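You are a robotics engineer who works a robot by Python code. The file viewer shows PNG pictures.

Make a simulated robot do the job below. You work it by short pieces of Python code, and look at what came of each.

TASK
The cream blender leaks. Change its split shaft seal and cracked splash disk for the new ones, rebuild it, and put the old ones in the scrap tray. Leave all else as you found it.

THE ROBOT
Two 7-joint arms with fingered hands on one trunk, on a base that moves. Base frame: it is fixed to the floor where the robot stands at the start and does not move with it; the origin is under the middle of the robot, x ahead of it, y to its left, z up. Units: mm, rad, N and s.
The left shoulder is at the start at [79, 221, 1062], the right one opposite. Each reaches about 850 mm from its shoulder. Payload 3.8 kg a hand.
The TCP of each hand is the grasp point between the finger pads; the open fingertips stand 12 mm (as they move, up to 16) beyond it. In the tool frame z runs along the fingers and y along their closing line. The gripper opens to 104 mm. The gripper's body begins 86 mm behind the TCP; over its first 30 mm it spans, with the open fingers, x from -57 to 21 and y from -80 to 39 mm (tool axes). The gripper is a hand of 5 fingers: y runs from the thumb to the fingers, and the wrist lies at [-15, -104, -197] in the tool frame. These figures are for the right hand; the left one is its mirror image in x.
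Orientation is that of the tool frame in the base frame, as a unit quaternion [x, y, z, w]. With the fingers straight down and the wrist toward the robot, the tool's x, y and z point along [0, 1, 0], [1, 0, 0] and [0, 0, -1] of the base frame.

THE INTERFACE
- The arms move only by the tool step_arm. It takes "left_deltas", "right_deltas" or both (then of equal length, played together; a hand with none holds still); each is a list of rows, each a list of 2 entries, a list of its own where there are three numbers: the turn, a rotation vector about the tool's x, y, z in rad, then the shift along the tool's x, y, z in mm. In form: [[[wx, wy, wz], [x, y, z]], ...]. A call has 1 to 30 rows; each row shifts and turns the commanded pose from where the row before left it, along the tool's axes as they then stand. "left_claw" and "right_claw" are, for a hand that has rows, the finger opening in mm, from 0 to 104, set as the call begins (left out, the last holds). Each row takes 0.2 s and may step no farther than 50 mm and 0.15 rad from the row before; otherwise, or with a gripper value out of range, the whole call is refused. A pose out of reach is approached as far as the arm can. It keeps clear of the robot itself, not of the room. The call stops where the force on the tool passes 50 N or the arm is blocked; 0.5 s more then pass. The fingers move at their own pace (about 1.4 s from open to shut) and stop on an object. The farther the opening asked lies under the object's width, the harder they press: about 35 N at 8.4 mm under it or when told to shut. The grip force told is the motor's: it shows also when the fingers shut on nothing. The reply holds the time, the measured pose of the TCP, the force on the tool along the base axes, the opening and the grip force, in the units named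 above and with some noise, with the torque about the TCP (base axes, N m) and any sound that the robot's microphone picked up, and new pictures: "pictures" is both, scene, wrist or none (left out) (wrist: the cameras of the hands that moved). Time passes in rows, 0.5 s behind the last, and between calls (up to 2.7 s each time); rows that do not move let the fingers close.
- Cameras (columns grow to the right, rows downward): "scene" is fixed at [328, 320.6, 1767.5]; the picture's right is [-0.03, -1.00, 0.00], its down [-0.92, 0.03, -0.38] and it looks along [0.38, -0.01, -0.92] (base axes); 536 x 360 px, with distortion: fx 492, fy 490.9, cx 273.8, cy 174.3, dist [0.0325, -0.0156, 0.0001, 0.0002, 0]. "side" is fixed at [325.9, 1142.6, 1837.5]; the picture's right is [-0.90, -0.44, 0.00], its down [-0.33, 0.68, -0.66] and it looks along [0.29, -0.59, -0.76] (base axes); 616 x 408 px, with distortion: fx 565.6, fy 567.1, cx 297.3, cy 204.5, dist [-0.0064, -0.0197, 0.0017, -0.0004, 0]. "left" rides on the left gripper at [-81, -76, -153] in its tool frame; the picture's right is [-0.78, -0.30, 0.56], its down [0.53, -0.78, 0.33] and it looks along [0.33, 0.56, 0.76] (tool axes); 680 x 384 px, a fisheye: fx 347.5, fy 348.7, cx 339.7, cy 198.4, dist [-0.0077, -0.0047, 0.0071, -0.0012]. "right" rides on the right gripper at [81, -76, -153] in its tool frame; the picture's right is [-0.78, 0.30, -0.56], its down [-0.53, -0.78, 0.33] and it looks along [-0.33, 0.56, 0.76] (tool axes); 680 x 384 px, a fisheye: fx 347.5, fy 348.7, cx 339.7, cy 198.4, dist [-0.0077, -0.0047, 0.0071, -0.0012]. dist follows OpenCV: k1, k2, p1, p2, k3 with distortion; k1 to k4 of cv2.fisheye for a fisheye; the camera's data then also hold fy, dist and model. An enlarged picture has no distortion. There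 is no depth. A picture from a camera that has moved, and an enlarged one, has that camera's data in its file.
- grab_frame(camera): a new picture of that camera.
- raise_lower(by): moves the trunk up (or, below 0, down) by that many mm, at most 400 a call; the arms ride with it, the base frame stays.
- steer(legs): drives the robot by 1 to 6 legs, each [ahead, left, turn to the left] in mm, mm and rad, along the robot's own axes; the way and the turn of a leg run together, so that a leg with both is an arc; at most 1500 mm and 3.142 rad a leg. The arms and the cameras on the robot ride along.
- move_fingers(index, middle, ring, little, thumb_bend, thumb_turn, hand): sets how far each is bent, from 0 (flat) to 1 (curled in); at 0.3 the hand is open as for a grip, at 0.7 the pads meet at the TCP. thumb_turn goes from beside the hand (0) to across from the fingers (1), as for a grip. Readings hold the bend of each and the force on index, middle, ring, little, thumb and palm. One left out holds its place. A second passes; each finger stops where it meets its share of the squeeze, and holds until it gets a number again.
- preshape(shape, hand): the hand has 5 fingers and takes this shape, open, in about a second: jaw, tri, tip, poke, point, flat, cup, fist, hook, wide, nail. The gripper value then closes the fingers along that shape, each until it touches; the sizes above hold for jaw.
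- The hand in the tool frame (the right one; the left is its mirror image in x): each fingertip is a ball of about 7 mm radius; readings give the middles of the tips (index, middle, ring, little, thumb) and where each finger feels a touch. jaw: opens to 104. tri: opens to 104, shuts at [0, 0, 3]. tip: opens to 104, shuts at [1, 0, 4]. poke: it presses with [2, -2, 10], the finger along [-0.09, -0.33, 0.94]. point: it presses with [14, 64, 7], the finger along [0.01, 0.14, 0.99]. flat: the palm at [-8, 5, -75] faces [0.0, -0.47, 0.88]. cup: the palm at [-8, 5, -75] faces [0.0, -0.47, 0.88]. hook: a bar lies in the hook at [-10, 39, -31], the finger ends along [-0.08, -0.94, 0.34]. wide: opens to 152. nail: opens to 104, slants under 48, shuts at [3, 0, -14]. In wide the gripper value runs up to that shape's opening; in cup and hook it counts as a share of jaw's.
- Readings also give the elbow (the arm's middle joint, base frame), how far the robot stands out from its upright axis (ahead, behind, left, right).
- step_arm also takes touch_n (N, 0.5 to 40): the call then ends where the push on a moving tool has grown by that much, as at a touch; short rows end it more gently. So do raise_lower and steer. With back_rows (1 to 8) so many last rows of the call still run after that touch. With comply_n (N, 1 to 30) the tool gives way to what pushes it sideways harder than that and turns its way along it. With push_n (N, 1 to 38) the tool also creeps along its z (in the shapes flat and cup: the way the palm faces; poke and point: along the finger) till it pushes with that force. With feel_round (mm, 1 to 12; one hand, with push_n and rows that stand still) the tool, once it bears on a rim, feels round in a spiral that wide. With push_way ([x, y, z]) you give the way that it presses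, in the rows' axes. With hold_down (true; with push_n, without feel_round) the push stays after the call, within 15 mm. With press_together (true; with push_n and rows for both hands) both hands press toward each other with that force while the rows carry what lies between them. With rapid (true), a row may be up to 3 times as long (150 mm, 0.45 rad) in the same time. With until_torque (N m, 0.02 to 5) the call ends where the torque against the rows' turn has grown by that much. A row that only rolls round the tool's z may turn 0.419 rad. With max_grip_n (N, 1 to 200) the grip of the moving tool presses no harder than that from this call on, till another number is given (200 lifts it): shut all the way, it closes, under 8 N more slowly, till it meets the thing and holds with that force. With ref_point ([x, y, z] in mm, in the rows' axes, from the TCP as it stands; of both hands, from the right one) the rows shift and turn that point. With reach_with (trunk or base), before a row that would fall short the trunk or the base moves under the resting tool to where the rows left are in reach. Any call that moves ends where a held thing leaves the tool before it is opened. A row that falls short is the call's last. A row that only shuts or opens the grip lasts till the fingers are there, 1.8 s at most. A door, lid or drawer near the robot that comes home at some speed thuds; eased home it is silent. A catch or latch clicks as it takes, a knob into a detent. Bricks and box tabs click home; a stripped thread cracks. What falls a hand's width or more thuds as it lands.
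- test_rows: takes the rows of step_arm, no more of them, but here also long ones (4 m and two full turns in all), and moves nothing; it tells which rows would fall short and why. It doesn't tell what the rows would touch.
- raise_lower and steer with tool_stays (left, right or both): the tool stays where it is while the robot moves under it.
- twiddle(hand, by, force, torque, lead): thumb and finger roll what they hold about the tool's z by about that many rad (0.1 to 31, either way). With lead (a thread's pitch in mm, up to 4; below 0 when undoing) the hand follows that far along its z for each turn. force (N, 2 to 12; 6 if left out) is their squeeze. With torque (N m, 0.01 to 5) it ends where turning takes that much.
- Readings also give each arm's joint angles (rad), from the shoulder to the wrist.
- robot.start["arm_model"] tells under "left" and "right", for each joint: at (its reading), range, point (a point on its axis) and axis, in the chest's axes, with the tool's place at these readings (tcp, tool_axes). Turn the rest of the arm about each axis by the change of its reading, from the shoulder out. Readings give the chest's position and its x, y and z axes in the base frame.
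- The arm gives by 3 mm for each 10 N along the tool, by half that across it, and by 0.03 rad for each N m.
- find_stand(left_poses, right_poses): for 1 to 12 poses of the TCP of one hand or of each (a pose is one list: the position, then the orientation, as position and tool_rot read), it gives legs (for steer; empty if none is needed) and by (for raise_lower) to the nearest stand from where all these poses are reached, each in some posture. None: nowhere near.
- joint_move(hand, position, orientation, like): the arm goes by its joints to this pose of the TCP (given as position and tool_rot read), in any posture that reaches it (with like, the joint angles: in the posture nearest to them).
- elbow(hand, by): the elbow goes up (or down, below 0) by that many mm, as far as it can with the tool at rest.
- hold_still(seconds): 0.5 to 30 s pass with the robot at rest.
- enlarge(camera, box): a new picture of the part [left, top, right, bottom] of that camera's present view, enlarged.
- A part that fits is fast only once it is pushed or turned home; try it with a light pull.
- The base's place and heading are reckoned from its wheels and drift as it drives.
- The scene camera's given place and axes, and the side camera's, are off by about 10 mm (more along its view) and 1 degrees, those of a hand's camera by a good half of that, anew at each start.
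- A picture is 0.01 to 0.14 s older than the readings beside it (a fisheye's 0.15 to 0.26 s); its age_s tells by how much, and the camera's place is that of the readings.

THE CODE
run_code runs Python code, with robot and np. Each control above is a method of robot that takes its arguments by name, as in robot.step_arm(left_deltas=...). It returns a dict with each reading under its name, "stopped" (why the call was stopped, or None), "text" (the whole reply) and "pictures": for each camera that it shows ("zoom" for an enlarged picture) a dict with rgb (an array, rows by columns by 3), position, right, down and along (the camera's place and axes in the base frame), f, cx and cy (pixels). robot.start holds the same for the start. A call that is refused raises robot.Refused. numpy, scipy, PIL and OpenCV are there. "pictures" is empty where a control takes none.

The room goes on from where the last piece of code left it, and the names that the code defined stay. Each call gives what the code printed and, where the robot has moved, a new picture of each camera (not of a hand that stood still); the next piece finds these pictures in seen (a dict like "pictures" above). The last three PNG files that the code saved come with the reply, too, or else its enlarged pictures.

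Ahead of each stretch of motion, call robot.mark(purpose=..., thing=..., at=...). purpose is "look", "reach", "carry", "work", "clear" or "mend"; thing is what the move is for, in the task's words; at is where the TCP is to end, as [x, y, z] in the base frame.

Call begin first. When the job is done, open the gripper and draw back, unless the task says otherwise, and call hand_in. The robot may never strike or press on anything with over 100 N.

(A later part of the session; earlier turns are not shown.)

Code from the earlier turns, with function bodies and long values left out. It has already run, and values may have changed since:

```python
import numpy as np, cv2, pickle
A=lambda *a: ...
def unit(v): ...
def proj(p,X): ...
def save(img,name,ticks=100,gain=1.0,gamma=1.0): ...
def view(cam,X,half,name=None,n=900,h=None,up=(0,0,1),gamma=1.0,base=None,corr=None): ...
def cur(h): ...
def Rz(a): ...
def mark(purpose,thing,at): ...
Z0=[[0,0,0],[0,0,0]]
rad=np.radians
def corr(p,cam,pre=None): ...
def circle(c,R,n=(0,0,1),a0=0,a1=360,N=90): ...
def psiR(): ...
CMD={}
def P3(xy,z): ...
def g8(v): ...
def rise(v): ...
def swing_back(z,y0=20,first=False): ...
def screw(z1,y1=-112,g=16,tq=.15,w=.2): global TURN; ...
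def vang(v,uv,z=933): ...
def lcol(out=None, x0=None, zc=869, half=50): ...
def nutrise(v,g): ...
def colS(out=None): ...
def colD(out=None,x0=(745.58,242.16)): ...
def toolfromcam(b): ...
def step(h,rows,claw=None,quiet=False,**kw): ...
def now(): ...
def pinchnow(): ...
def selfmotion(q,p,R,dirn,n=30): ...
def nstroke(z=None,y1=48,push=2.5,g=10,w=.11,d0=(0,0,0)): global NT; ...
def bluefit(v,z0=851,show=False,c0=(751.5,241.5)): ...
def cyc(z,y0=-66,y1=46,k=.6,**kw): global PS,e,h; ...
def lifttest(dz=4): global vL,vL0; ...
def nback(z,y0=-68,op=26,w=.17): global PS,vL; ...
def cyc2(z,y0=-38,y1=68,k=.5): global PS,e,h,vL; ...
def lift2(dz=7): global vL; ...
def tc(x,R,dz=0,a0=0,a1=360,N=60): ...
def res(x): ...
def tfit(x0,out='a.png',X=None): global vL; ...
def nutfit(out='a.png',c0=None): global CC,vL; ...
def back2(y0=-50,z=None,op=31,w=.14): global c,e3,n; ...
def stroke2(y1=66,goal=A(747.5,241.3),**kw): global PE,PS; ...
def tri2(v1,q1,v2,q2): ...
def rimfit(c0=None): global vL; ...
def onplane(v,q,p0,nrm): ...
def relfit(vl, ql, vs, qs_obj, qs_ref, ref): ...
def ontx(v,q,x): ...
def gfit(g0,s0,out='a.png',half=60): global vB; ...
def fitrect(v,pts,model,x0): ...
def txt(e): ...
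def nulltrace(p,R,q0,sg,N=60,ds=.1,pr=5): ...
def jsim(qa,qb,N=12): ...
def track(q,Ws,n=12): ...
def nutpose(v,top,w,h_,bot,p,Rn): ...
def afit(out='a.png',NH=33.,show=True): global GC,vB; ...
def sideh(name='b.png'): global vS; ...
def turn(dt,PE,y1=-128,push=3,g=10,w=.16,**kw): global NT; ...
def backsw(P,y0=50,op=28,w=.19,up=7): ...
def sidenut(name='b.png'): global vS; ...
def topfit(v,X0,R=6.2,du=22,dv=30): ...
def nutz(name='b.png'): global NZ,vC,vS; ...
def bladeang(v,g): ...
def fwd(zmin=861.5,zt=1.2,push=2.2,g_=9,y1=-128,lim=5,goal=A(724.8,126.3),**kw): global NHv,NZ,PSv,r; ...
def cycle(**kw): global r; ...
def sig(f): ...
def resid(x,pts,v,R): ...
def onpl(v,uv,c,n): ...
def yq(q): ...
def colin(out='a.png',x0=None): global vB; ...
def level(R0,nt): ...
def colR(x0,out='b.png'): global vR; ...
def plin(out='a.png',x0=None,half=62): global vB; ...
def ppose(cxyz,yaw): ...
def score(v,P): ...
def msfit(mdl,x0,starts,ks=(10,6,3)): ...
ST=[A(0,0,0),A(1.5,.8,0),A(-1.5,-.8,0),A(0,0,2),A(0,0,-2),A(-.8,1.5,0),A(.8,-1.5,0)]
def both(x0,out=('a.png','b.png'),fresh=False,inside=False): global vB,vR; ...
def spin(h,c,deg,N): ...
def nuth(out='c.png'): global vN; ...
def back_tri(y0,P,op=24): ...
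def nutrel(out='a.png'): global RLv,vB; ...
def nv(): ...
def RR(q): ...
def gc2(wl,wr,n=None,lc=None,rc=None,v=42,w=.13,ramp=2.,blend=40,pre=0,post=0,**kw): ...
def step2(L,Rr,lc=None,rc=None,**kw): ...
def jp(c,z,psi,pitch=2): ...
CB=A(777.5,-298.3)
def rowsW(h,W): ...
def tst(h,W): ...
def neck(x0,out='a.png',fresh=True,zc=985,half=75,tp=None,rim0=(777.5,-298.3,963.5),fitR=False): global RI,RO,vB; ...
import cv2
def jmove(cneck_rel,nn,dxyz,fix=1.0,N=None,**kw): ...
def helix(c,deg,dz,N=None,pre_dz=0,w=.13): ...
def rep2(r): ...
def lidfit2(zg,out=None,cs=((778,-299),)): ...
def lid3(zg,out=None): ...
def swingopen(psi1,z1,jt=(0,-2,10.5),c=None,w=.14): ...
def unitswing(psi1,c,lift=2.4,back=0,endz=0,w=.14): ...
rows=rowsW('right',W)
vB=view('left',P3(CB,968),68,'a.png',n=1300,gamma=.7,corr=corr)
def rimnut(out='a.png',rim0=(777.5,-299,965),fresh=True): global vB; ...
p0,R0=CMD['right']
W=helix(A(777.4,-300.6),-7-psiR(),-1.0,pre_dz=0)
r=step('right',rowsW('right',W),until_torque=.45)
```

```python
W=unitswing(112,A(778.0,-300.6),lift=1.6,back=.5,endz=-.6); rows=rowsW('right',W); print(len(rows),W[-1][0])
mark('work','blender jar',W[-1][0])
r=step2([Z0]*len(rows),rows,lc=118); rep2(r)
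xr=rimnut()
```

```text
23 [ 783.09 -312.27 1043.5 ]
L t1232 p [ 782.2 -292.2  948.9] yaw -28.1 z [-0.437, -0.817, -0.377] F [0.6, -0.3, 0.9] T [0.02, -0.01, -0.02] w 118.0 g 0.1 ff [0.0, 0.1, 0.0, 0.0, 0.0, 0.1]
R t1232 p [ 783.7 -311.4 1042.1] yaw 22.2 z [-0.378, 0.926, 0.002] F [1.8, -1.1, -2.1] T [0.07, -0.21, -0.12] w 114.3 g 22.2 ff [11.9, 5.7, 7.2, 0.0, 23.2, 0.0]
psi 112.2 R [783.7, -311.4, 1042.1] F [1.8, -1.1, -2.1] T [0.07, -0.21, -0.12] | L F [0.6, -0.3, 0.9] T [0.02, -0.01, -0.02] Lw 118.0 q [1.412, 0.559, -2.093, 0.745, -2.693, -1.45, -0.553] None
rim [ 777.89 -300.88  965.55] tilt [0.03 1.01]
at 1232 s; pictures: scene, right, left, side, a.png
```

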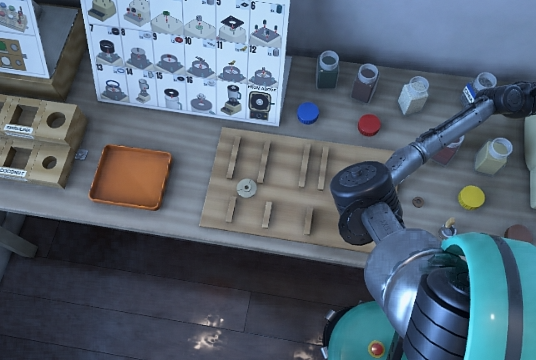

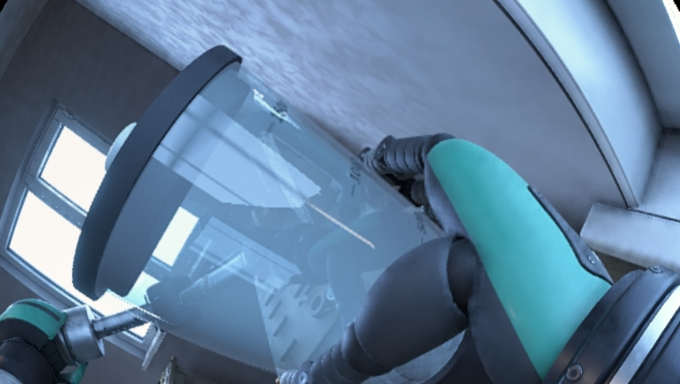

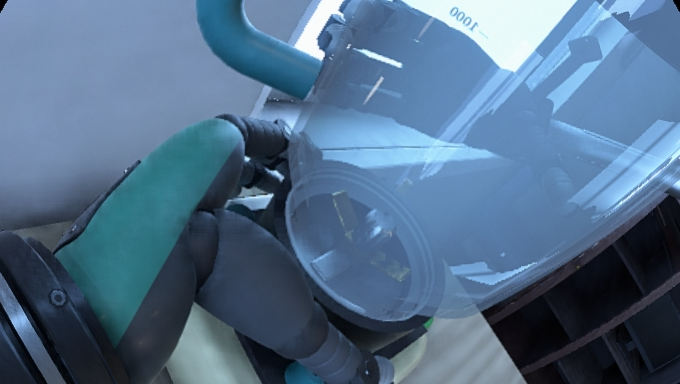

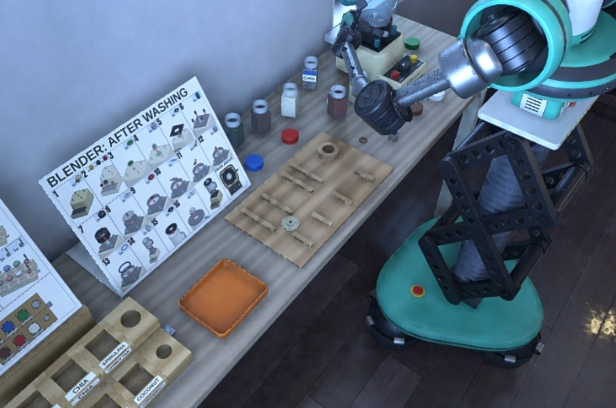

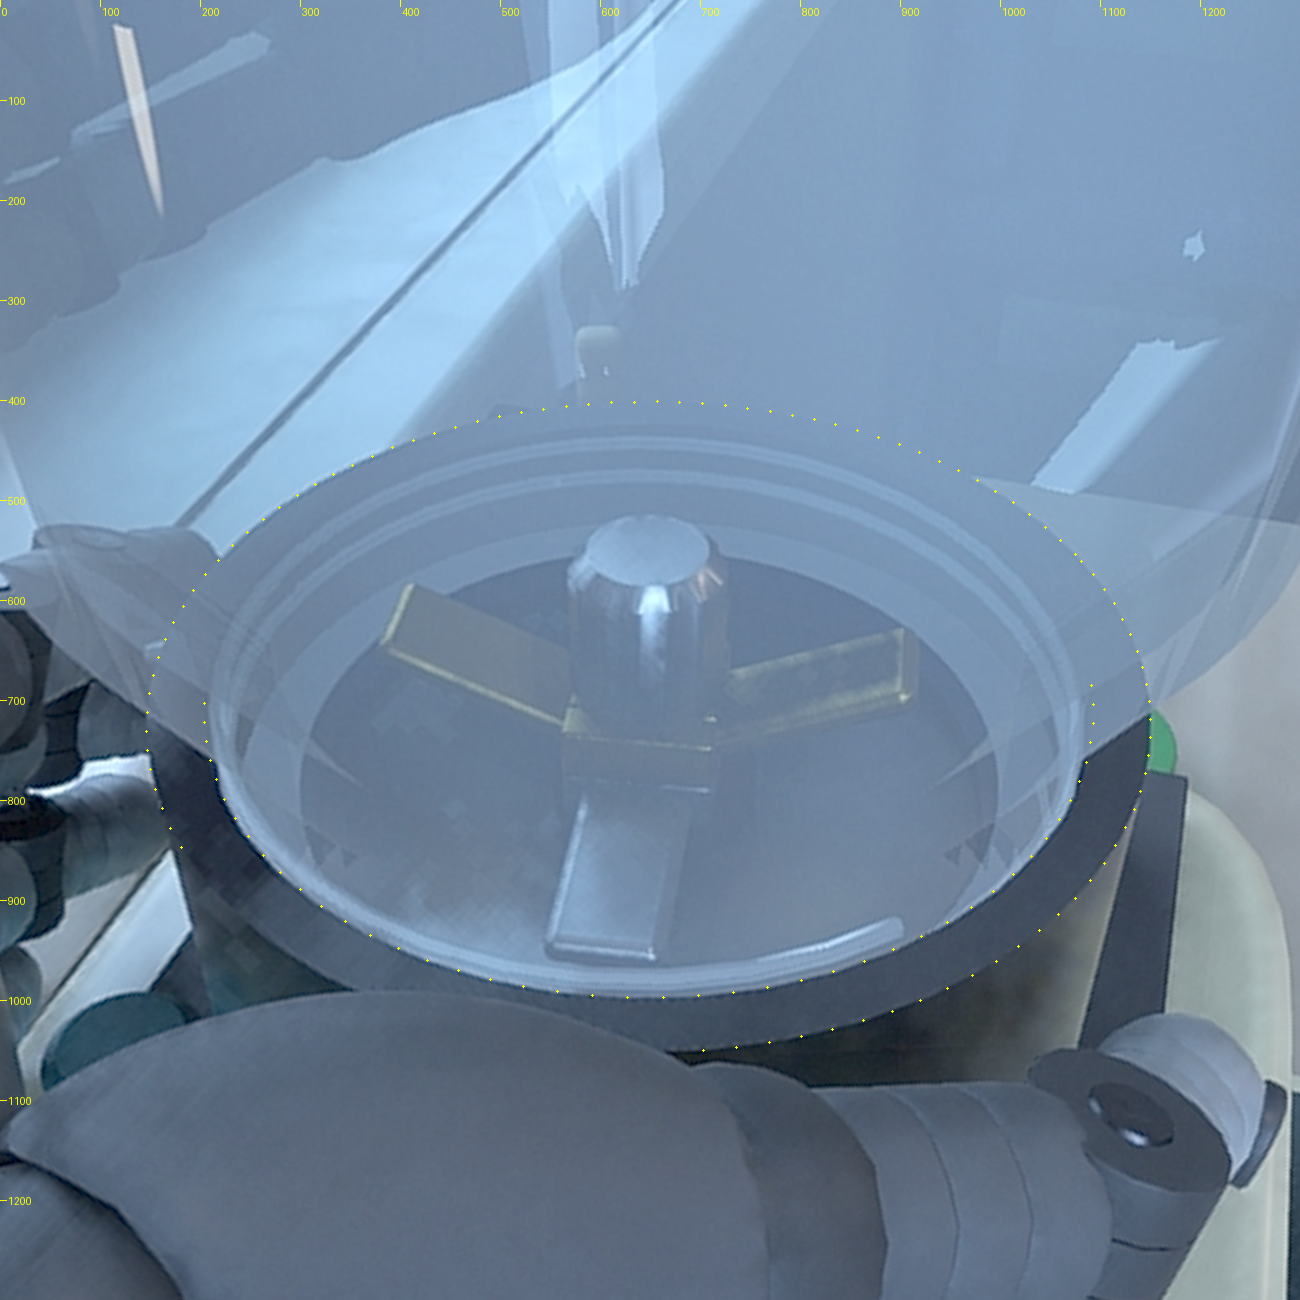

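```python
p0,R0=CMD['right']
W=[(p0+A(0,-.2,-.2)*k,R0) for k in (1,2,3)]
mark('work','blender collar',cur('left')[0])
r=step2([Z0]*3,rowsW('right',W),lc=85); rep2(r)
W=helix(A(777.2,-301.0),-7-psiR(),-1.3,pre_dz=0,w=.115)
mark('work','blender jar',W[-1][0])
r=step('right',rowsW('right',W),until_torque=.45); rep2(r); print(CMD['right'][0],r['text'][-300:])
lf=lid3(1150,'b.png')
xr=rimnut()
```

```text
L t1233 p [ 783.8 -291.1  949.4] yaw -28.4 z [-0.437, -0.815, -0.38] F [4.7, -1.2, -0.4] T [0.05, -0.18, -0.18] w 92.0 g 30.1 ff [20.1, 10.1, 4.2, 3.8, 34.1, 0.1]
R t1233 p [ 784.4 -313.4 1041.3] yaw 22.4 z [-0.382, 0.924, 0.0] F [1.8, -1.2, 1.1] T [0.1, -0.22, 0.03] w 114.3 g 21.7 ff [11.9, 5.6, 6.5, 0.2, 23.3, 0.0]
psi 112.4 R [784.4, -313.4, 1041.3] F [1.8, -1.2, 1.1] T [0.1, -0.22, 0.03] | L F [4.7, -1.2, -0.4] T [0.05, -0.18, -0.18] Lw 92.0 q [1.407, 0.552, -2.091, 0.73, -2.693, -1.461, -0.552] None
R t1238 p [ 763.4 -298.7 1040.7] yaw -97.1 z [0.992, -0.124, -0.001] F [-3.6, -5.4, -0.3] T [-0.31, 0.0, 0.02] w 113.1 g 22.0 ff [12.9, 6.5, 6.4, 0.1, 21.0, 0.0]
psi -7.1 R [763.4, -298.7, 1040.7] F [-3.6, -5.4, -0.3] T [-0.31, 0.0, 0.02] | L F [2.6, 2.6, 0.7] T [0.1, -0.04, -0.14] Lw 92.5 q [0.902, 0.562, -1.557, 1.922, -0.653, -1.923, -3.014] None
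[ 763.97 -300.29 1041.6 ] about the tool's z of: [6.283, -0.175]
trunk travel left (down, up): [-329.0, 127.0]
robot x, y, heading: [295.0, -58.5, -0.24]
stands out: [608.0, 352.0, 391.0, 409.0]
chest position: [280.7, -59.7, 1258.5]
chest axes: [[0.9694, -0.2413, -0.0443], [0.2415, 0.9704, 0.0002], [0.0429, -0.0109, 0.999]]
lid [ 780.11 -299.11 1150.25] sc 0.67 in tool [-1.67 16.63] lid-TCP 109.6
rim [ 776.72 -300.09  964.48] tilt [0.85 0.47]
at 1238 s; pictures: scene, right, left, side, b.png, a.png
```

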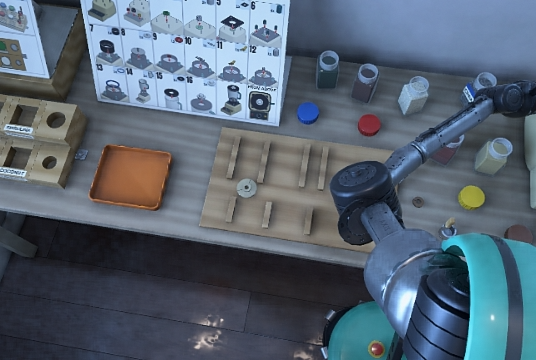

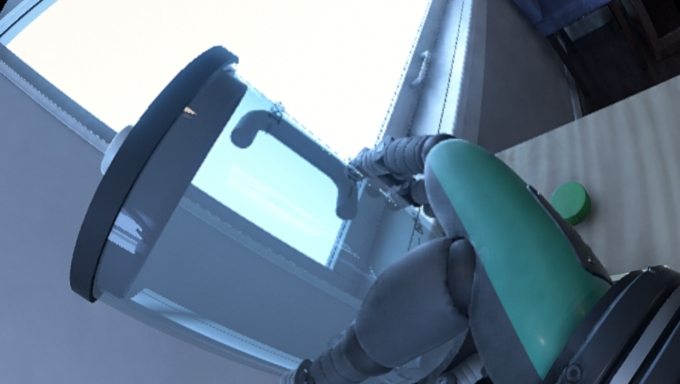

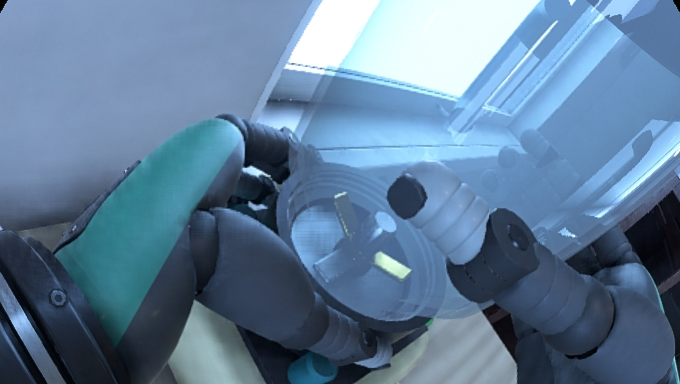

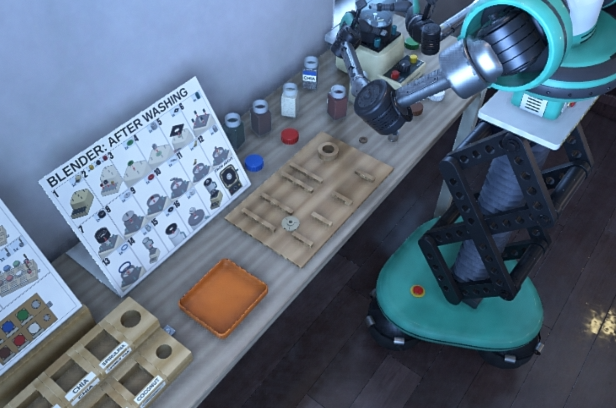

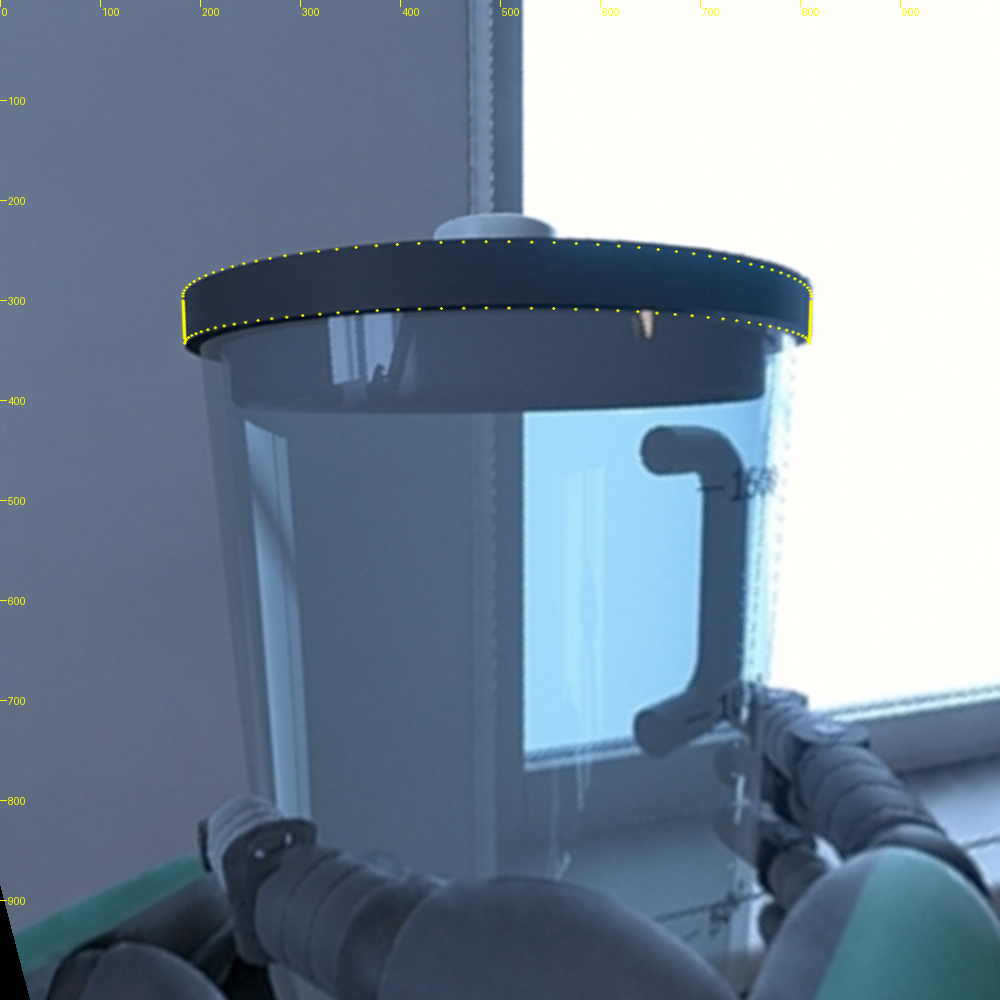

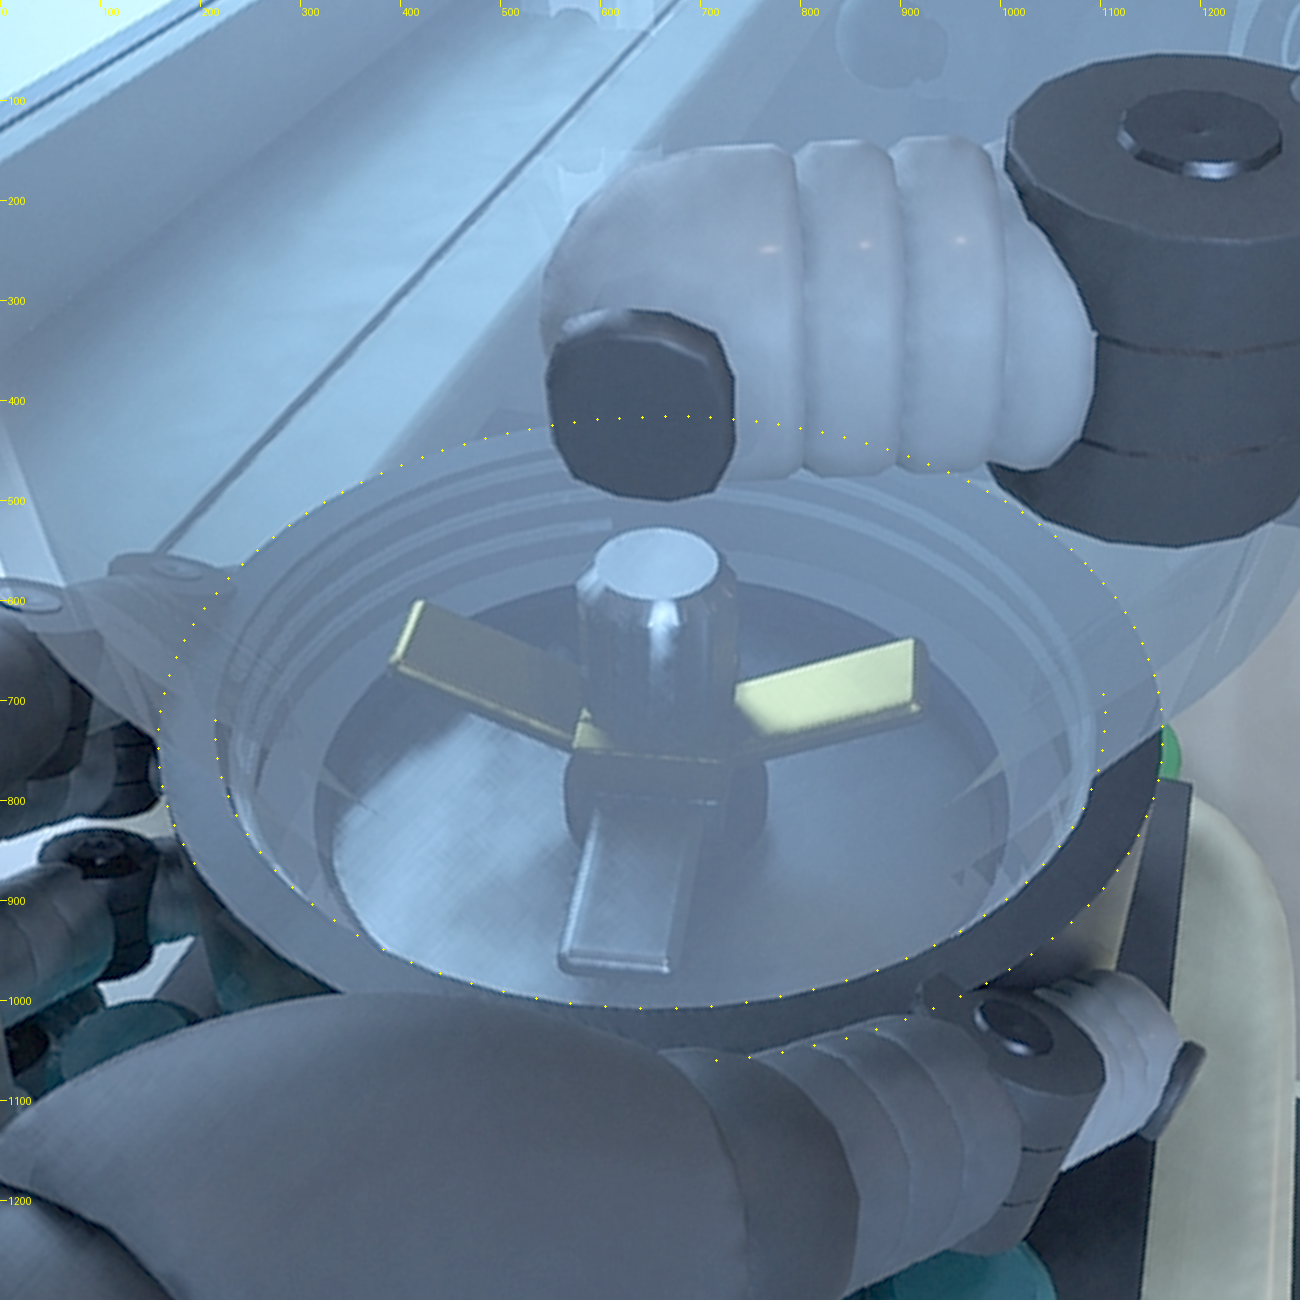

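```python
W=unitswing(112,A(778.0,-300.6),lift=2.0,back=0,endz=-.3); rows=rowsW('right',W); print(len(rows),W[-1][0])
pL,RL=CMD['left']; L=[Z0]*4+rowsW('left',[(pL+A(-1.9,-2.6,0)*k/4,RL) for k in (1,2,3,4)]); L+=[Z0]*(len(rows)-len(L))
mark('work','blender jar',W[-1][0])
r=step2(L,rows,lc=118); rep2(r)
xr=rimnut()
```

```text
23 [ 784.63 -312.97 1041.3 ]
L t1245 p [ 777.6 -296.   949.5] yaw -28.2 z [-0.437, -0.815, -0.38] F [0.5, 0.3, 0.1] T [-0.01, -0.02, 0.0] w 118.2 g 0.1 ff [0.0, 0.0, 0.0, 0.1, 0.0, 0.0]
R t1245 p [ 784.8 -311.2 1041.6] yaw 22.0 z [-0.374, 0.927, 0.002] F [2.2, -1.7, 0.1] T [0.06, -0.17, -0.09] w 114.4 g 22.1 ff [12.2, 6.5, 5.0, 0.0, 22.1, 0.0]
psi 112.0 R [784.8, -311.2, 1041.6] F [2.2, -1.7, 0.1] T [0.06, -0.17, -0.09] | L F [0.5, 0.3, 0.1] T [-0.01, -0.02, 0.0] Lw 118.2 q [1.398, 0.548, -2.08, 0.721, -2.695, -1.457, -0.553] None
rim [ 777.55 -299.2   965.15] tilt [-0.04  0.82]
at 1245 s; pictures: scene, right, left, side, a.png
```

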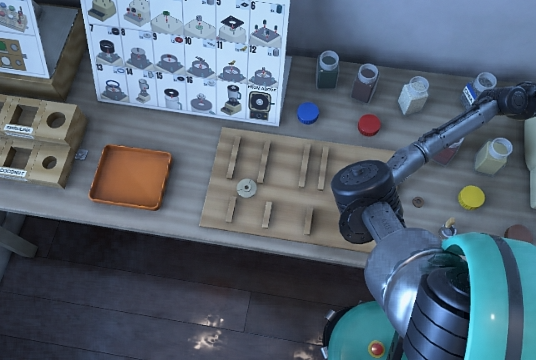

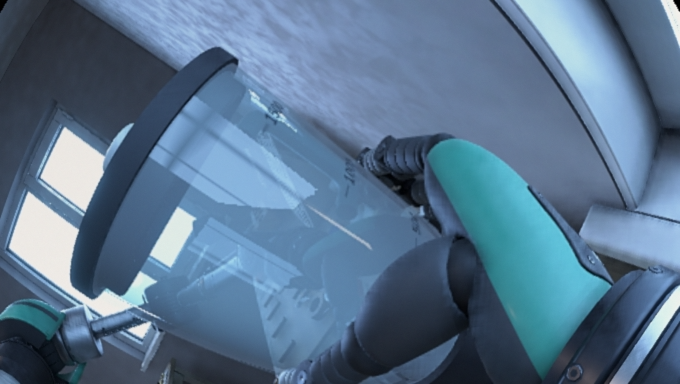

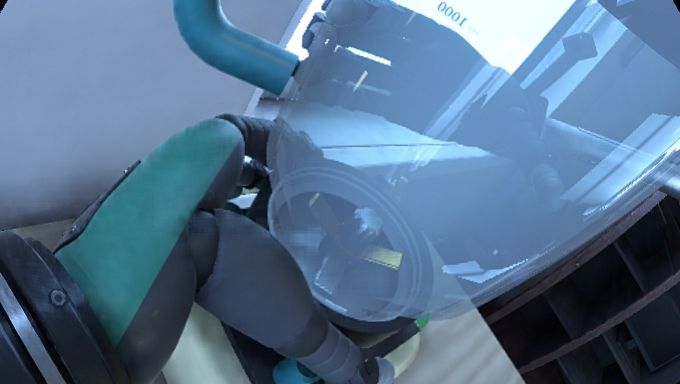

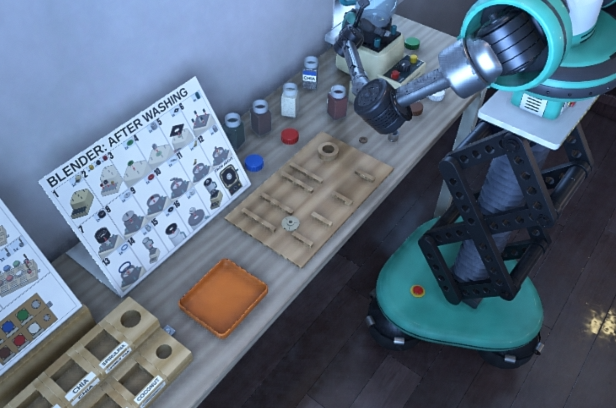

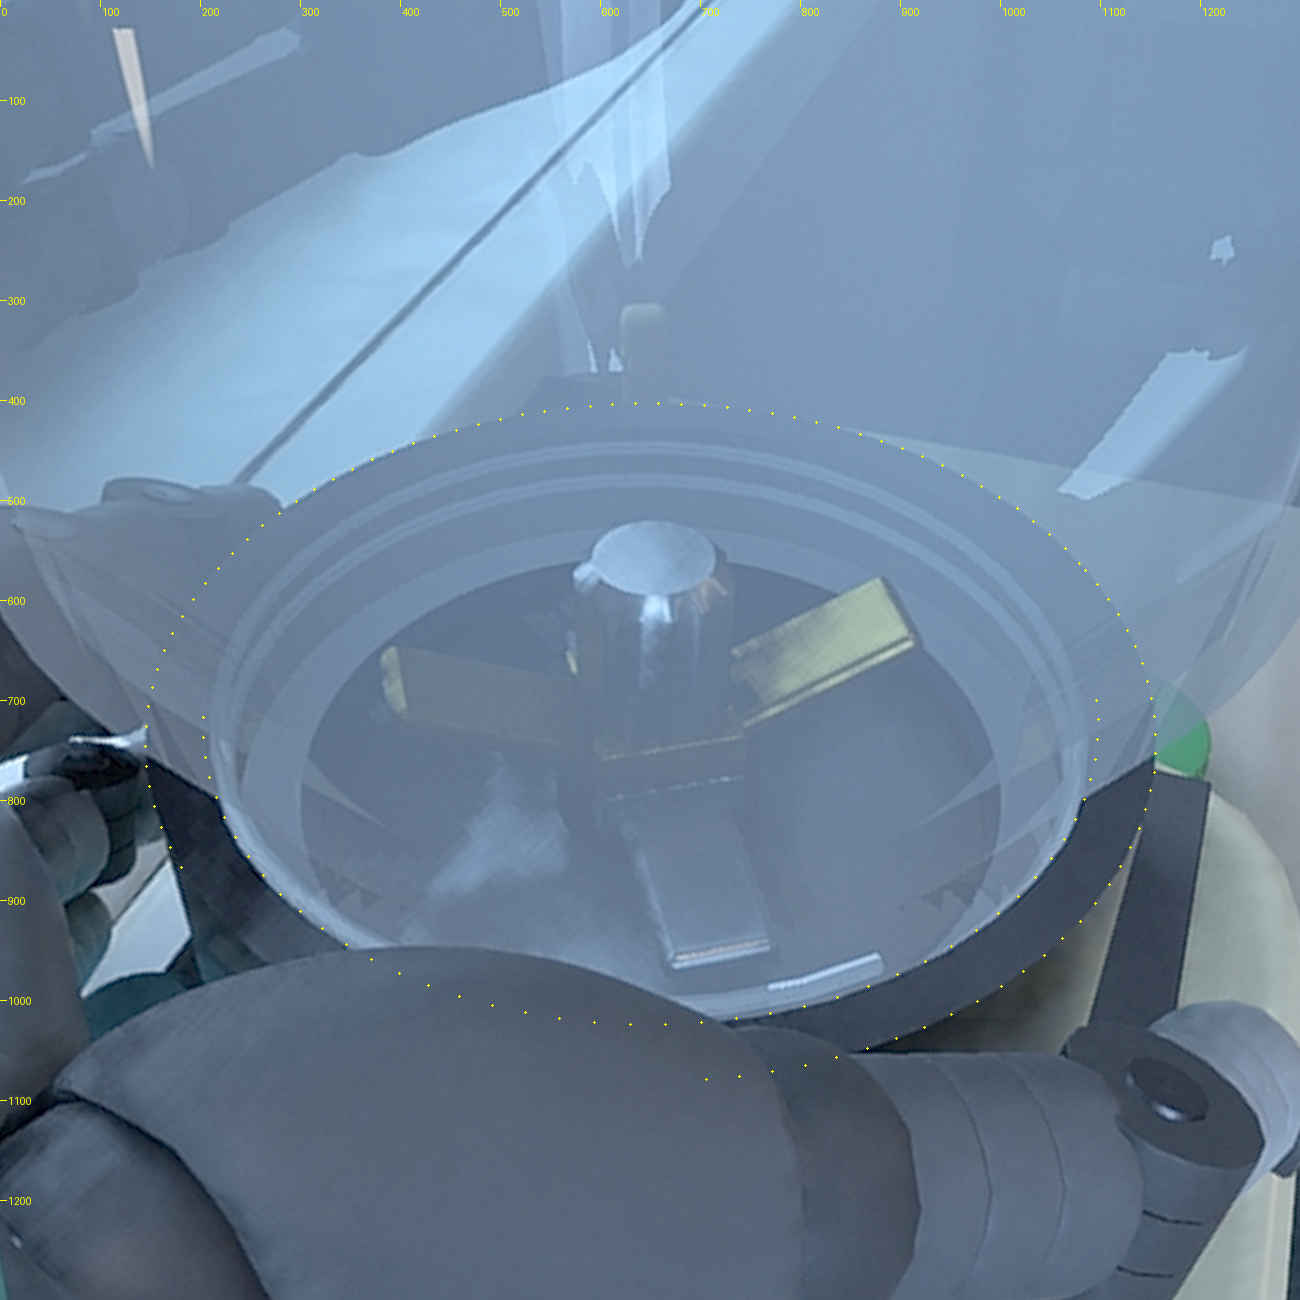

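```python
p0,R0=CMD['right']
W=[(p0+A(.1,-.3,0)*k,R0) for k in (1,2,3)]
mark('work','blender collar',cur('left')[0])
r=step2([Z0]*3,rowsW('right',W),lc=84); rep2(r)
W=helix(A(777.0,-301.2),-7-psiR(),-1.2,pre_dz=0,N=29)
mark('work','blender jar',W[-1][0])
r=step('right',rowsW('right',W),until_torque=.45); rep2(r); print(CMD['right'][0])
lf=lid3(1149,'b.png')
xr=rimnut()
```

```text
L t1247 p [ 779.1 -294.3  949.5] yaw -28.1 z [-0.436, -0.818, -0.376] F [0.8, 2.7, -0.3] T [-0.09, 0.0, -0.02] w 98.4 g 34.6 ff [28.1, 7.7, 4.9, 0.1, 42.6, 0.1]
R t1247 p [ 785.6 -313.1 1040.8] yaw 21.9 z [-0.373, 0.928, 0.004] F [1.2, -3.4, 0.3] T [0.03, 0.01, -0.09] w 111.5 g 22.2 ff [10.6, 5.6, 4.4, 0.0, 20.0, 0.0]
psi 111.9 R [785.6, -313.1, 1040.8] F [1.2, -3.4, 0.3] T [0.03, 0.01, -0.09] | L F [0.8, 2.7, -0.3] T [-0.09, 0.0, -0.02] Lw 98.4 q [1.396, 0.545, -2.082, 0.71, -2.697, -1.463, -0.545] None
R t1253 p [ 761.3 -299.3 1038.5] yaw -96.7 z [0.993, -0.117, 0.0] F [-3.6, -1.5, -1.7] T [-0.07, 0.02, 0.08] w 113.8 g 21.8 ff [11.6, 6.3, 5.7, 0.0, 22.5, 0.1]
psi -6.7 R [761.3, -299.3, 1038.5] F [-3.6, -1.5, -1.7] T [-0.07, 0.02, 0.08] | L F [1.4, 1.8, 0.9] T [-0.01, 0.05, -0.07] Lw 97.5 q [0.897, 0.572, -1.555, 1.934, -0.656, -1.918, -3.012] None
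[ 762.07 -302.02 1040.1 ]
lid [ 780.65 -299.28 1149.16] sc 0.80 in tool [-2.28 19.21] lid-TCP 110.7
rim [ 778.29 -299.76  964.61] tilt [ 0.33 -0.05]
at 1253 s; pictures: scene, right, left, side, b.png, a.png
```

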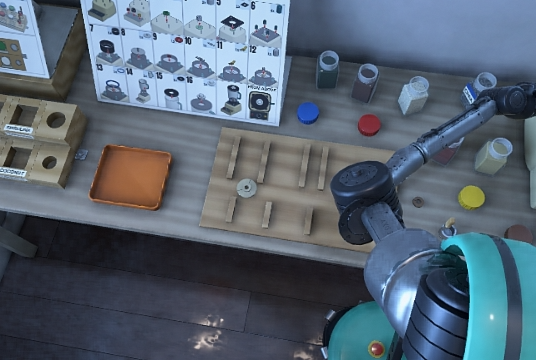

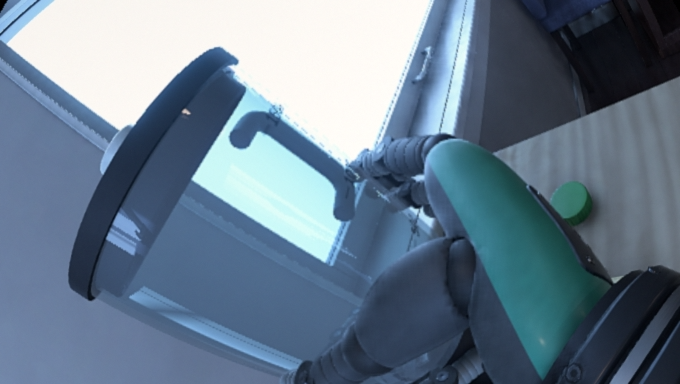

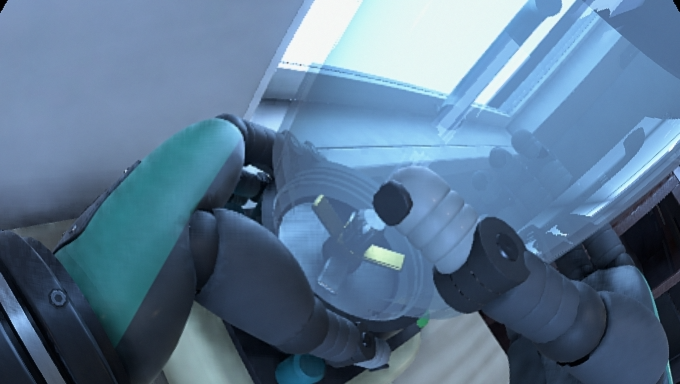

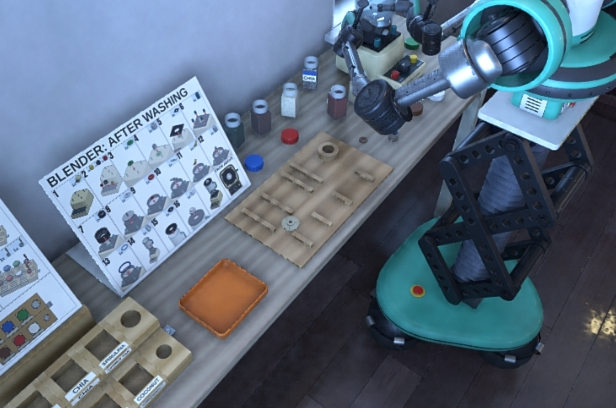

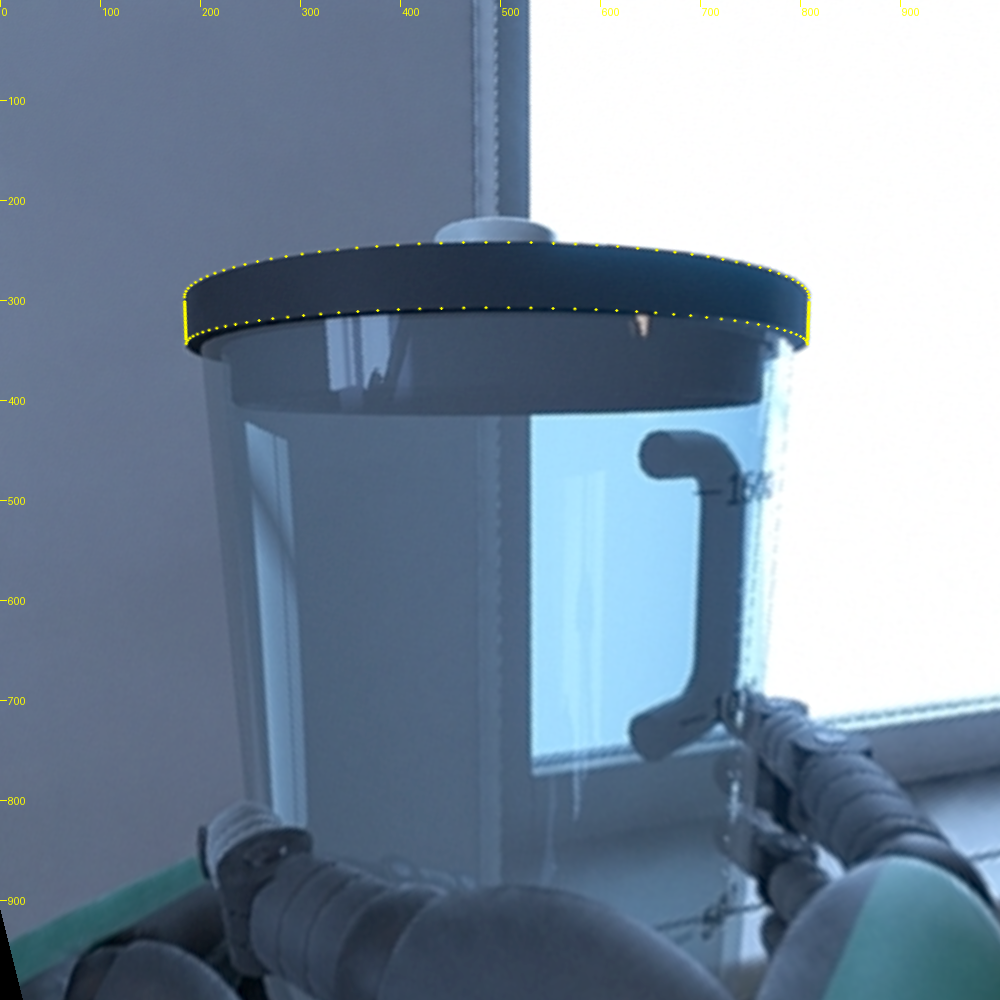

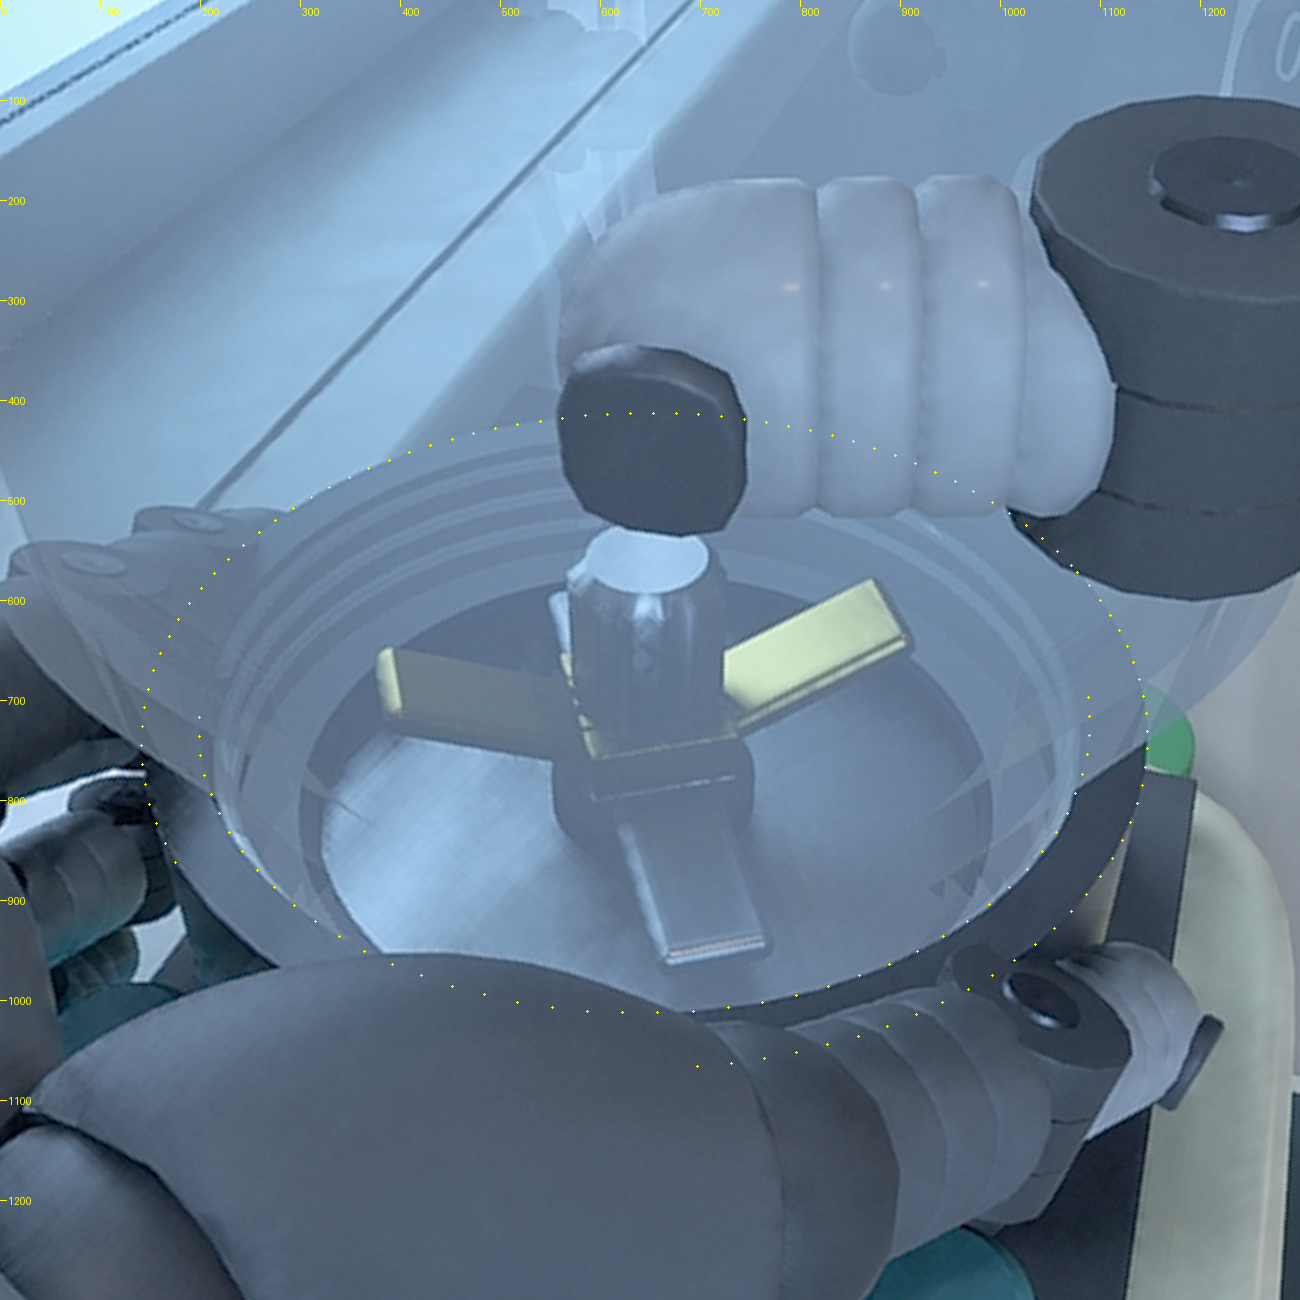

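```python
vB_prev=vB
W=unitswing(112,A(778.0,-300.6),lift=3.8,back=1.5,endz=0.); rows=rowsW('right',W); print(len(rows),W[-1][0])
mark('work','blender jar',W[-1][0])
r=step2([Z0]*len(rows),rows,lc=118); rep2(r)
xr=rimnut()
lf=lid3(1149,'b.png')
```

```text
23 [ 787.5  -315.25 1040.1 ]
L t1260 p [ 778.3 -297.6  950.2] yaw -28.2 z [-0.437, -0.816, -0.379] F [0.0, 0.4, 0.1] T [0.0, 0.01, -0.03] w 118.6 g 0.1 ff [0.0, 0.1, 0.1, 0.1, 0.0, 0.0]
R t1260 p [ 787.3 -313.8 1038.7] yaw 22.0 z [-0.375, 0.927, -0.003] F [-0.4, -2.8, 0.7] T [0.02, -0.02, -0.03] w 112.4 g 22.1 ff [9.2, 6.0, 4.0, 0.1, 21.4, 0.0]
psi 112.0 R [787.3, -313.8, 1038.7] F [-0.4, -2.8, 0.7] T [0.02, -0.02, -0.03] | L F [0.0, 0.4, 0.1] T [0.0, 0.01, -0.03] Lw 118.6 q [1.382, 0.525, -2.066, 0.668, -2.707, -1.478, -0.538] None
rim [ 777.68 -299.52  965.75] tilt [0.45 1.9 ]
lid [ 779.02 -298.82 1152.48] sc 0.76 in tool [-2.06 16.99] lid-TCP 113.8
at 1260 s; pictures: scene, right, left, side, a.png, b.png
```

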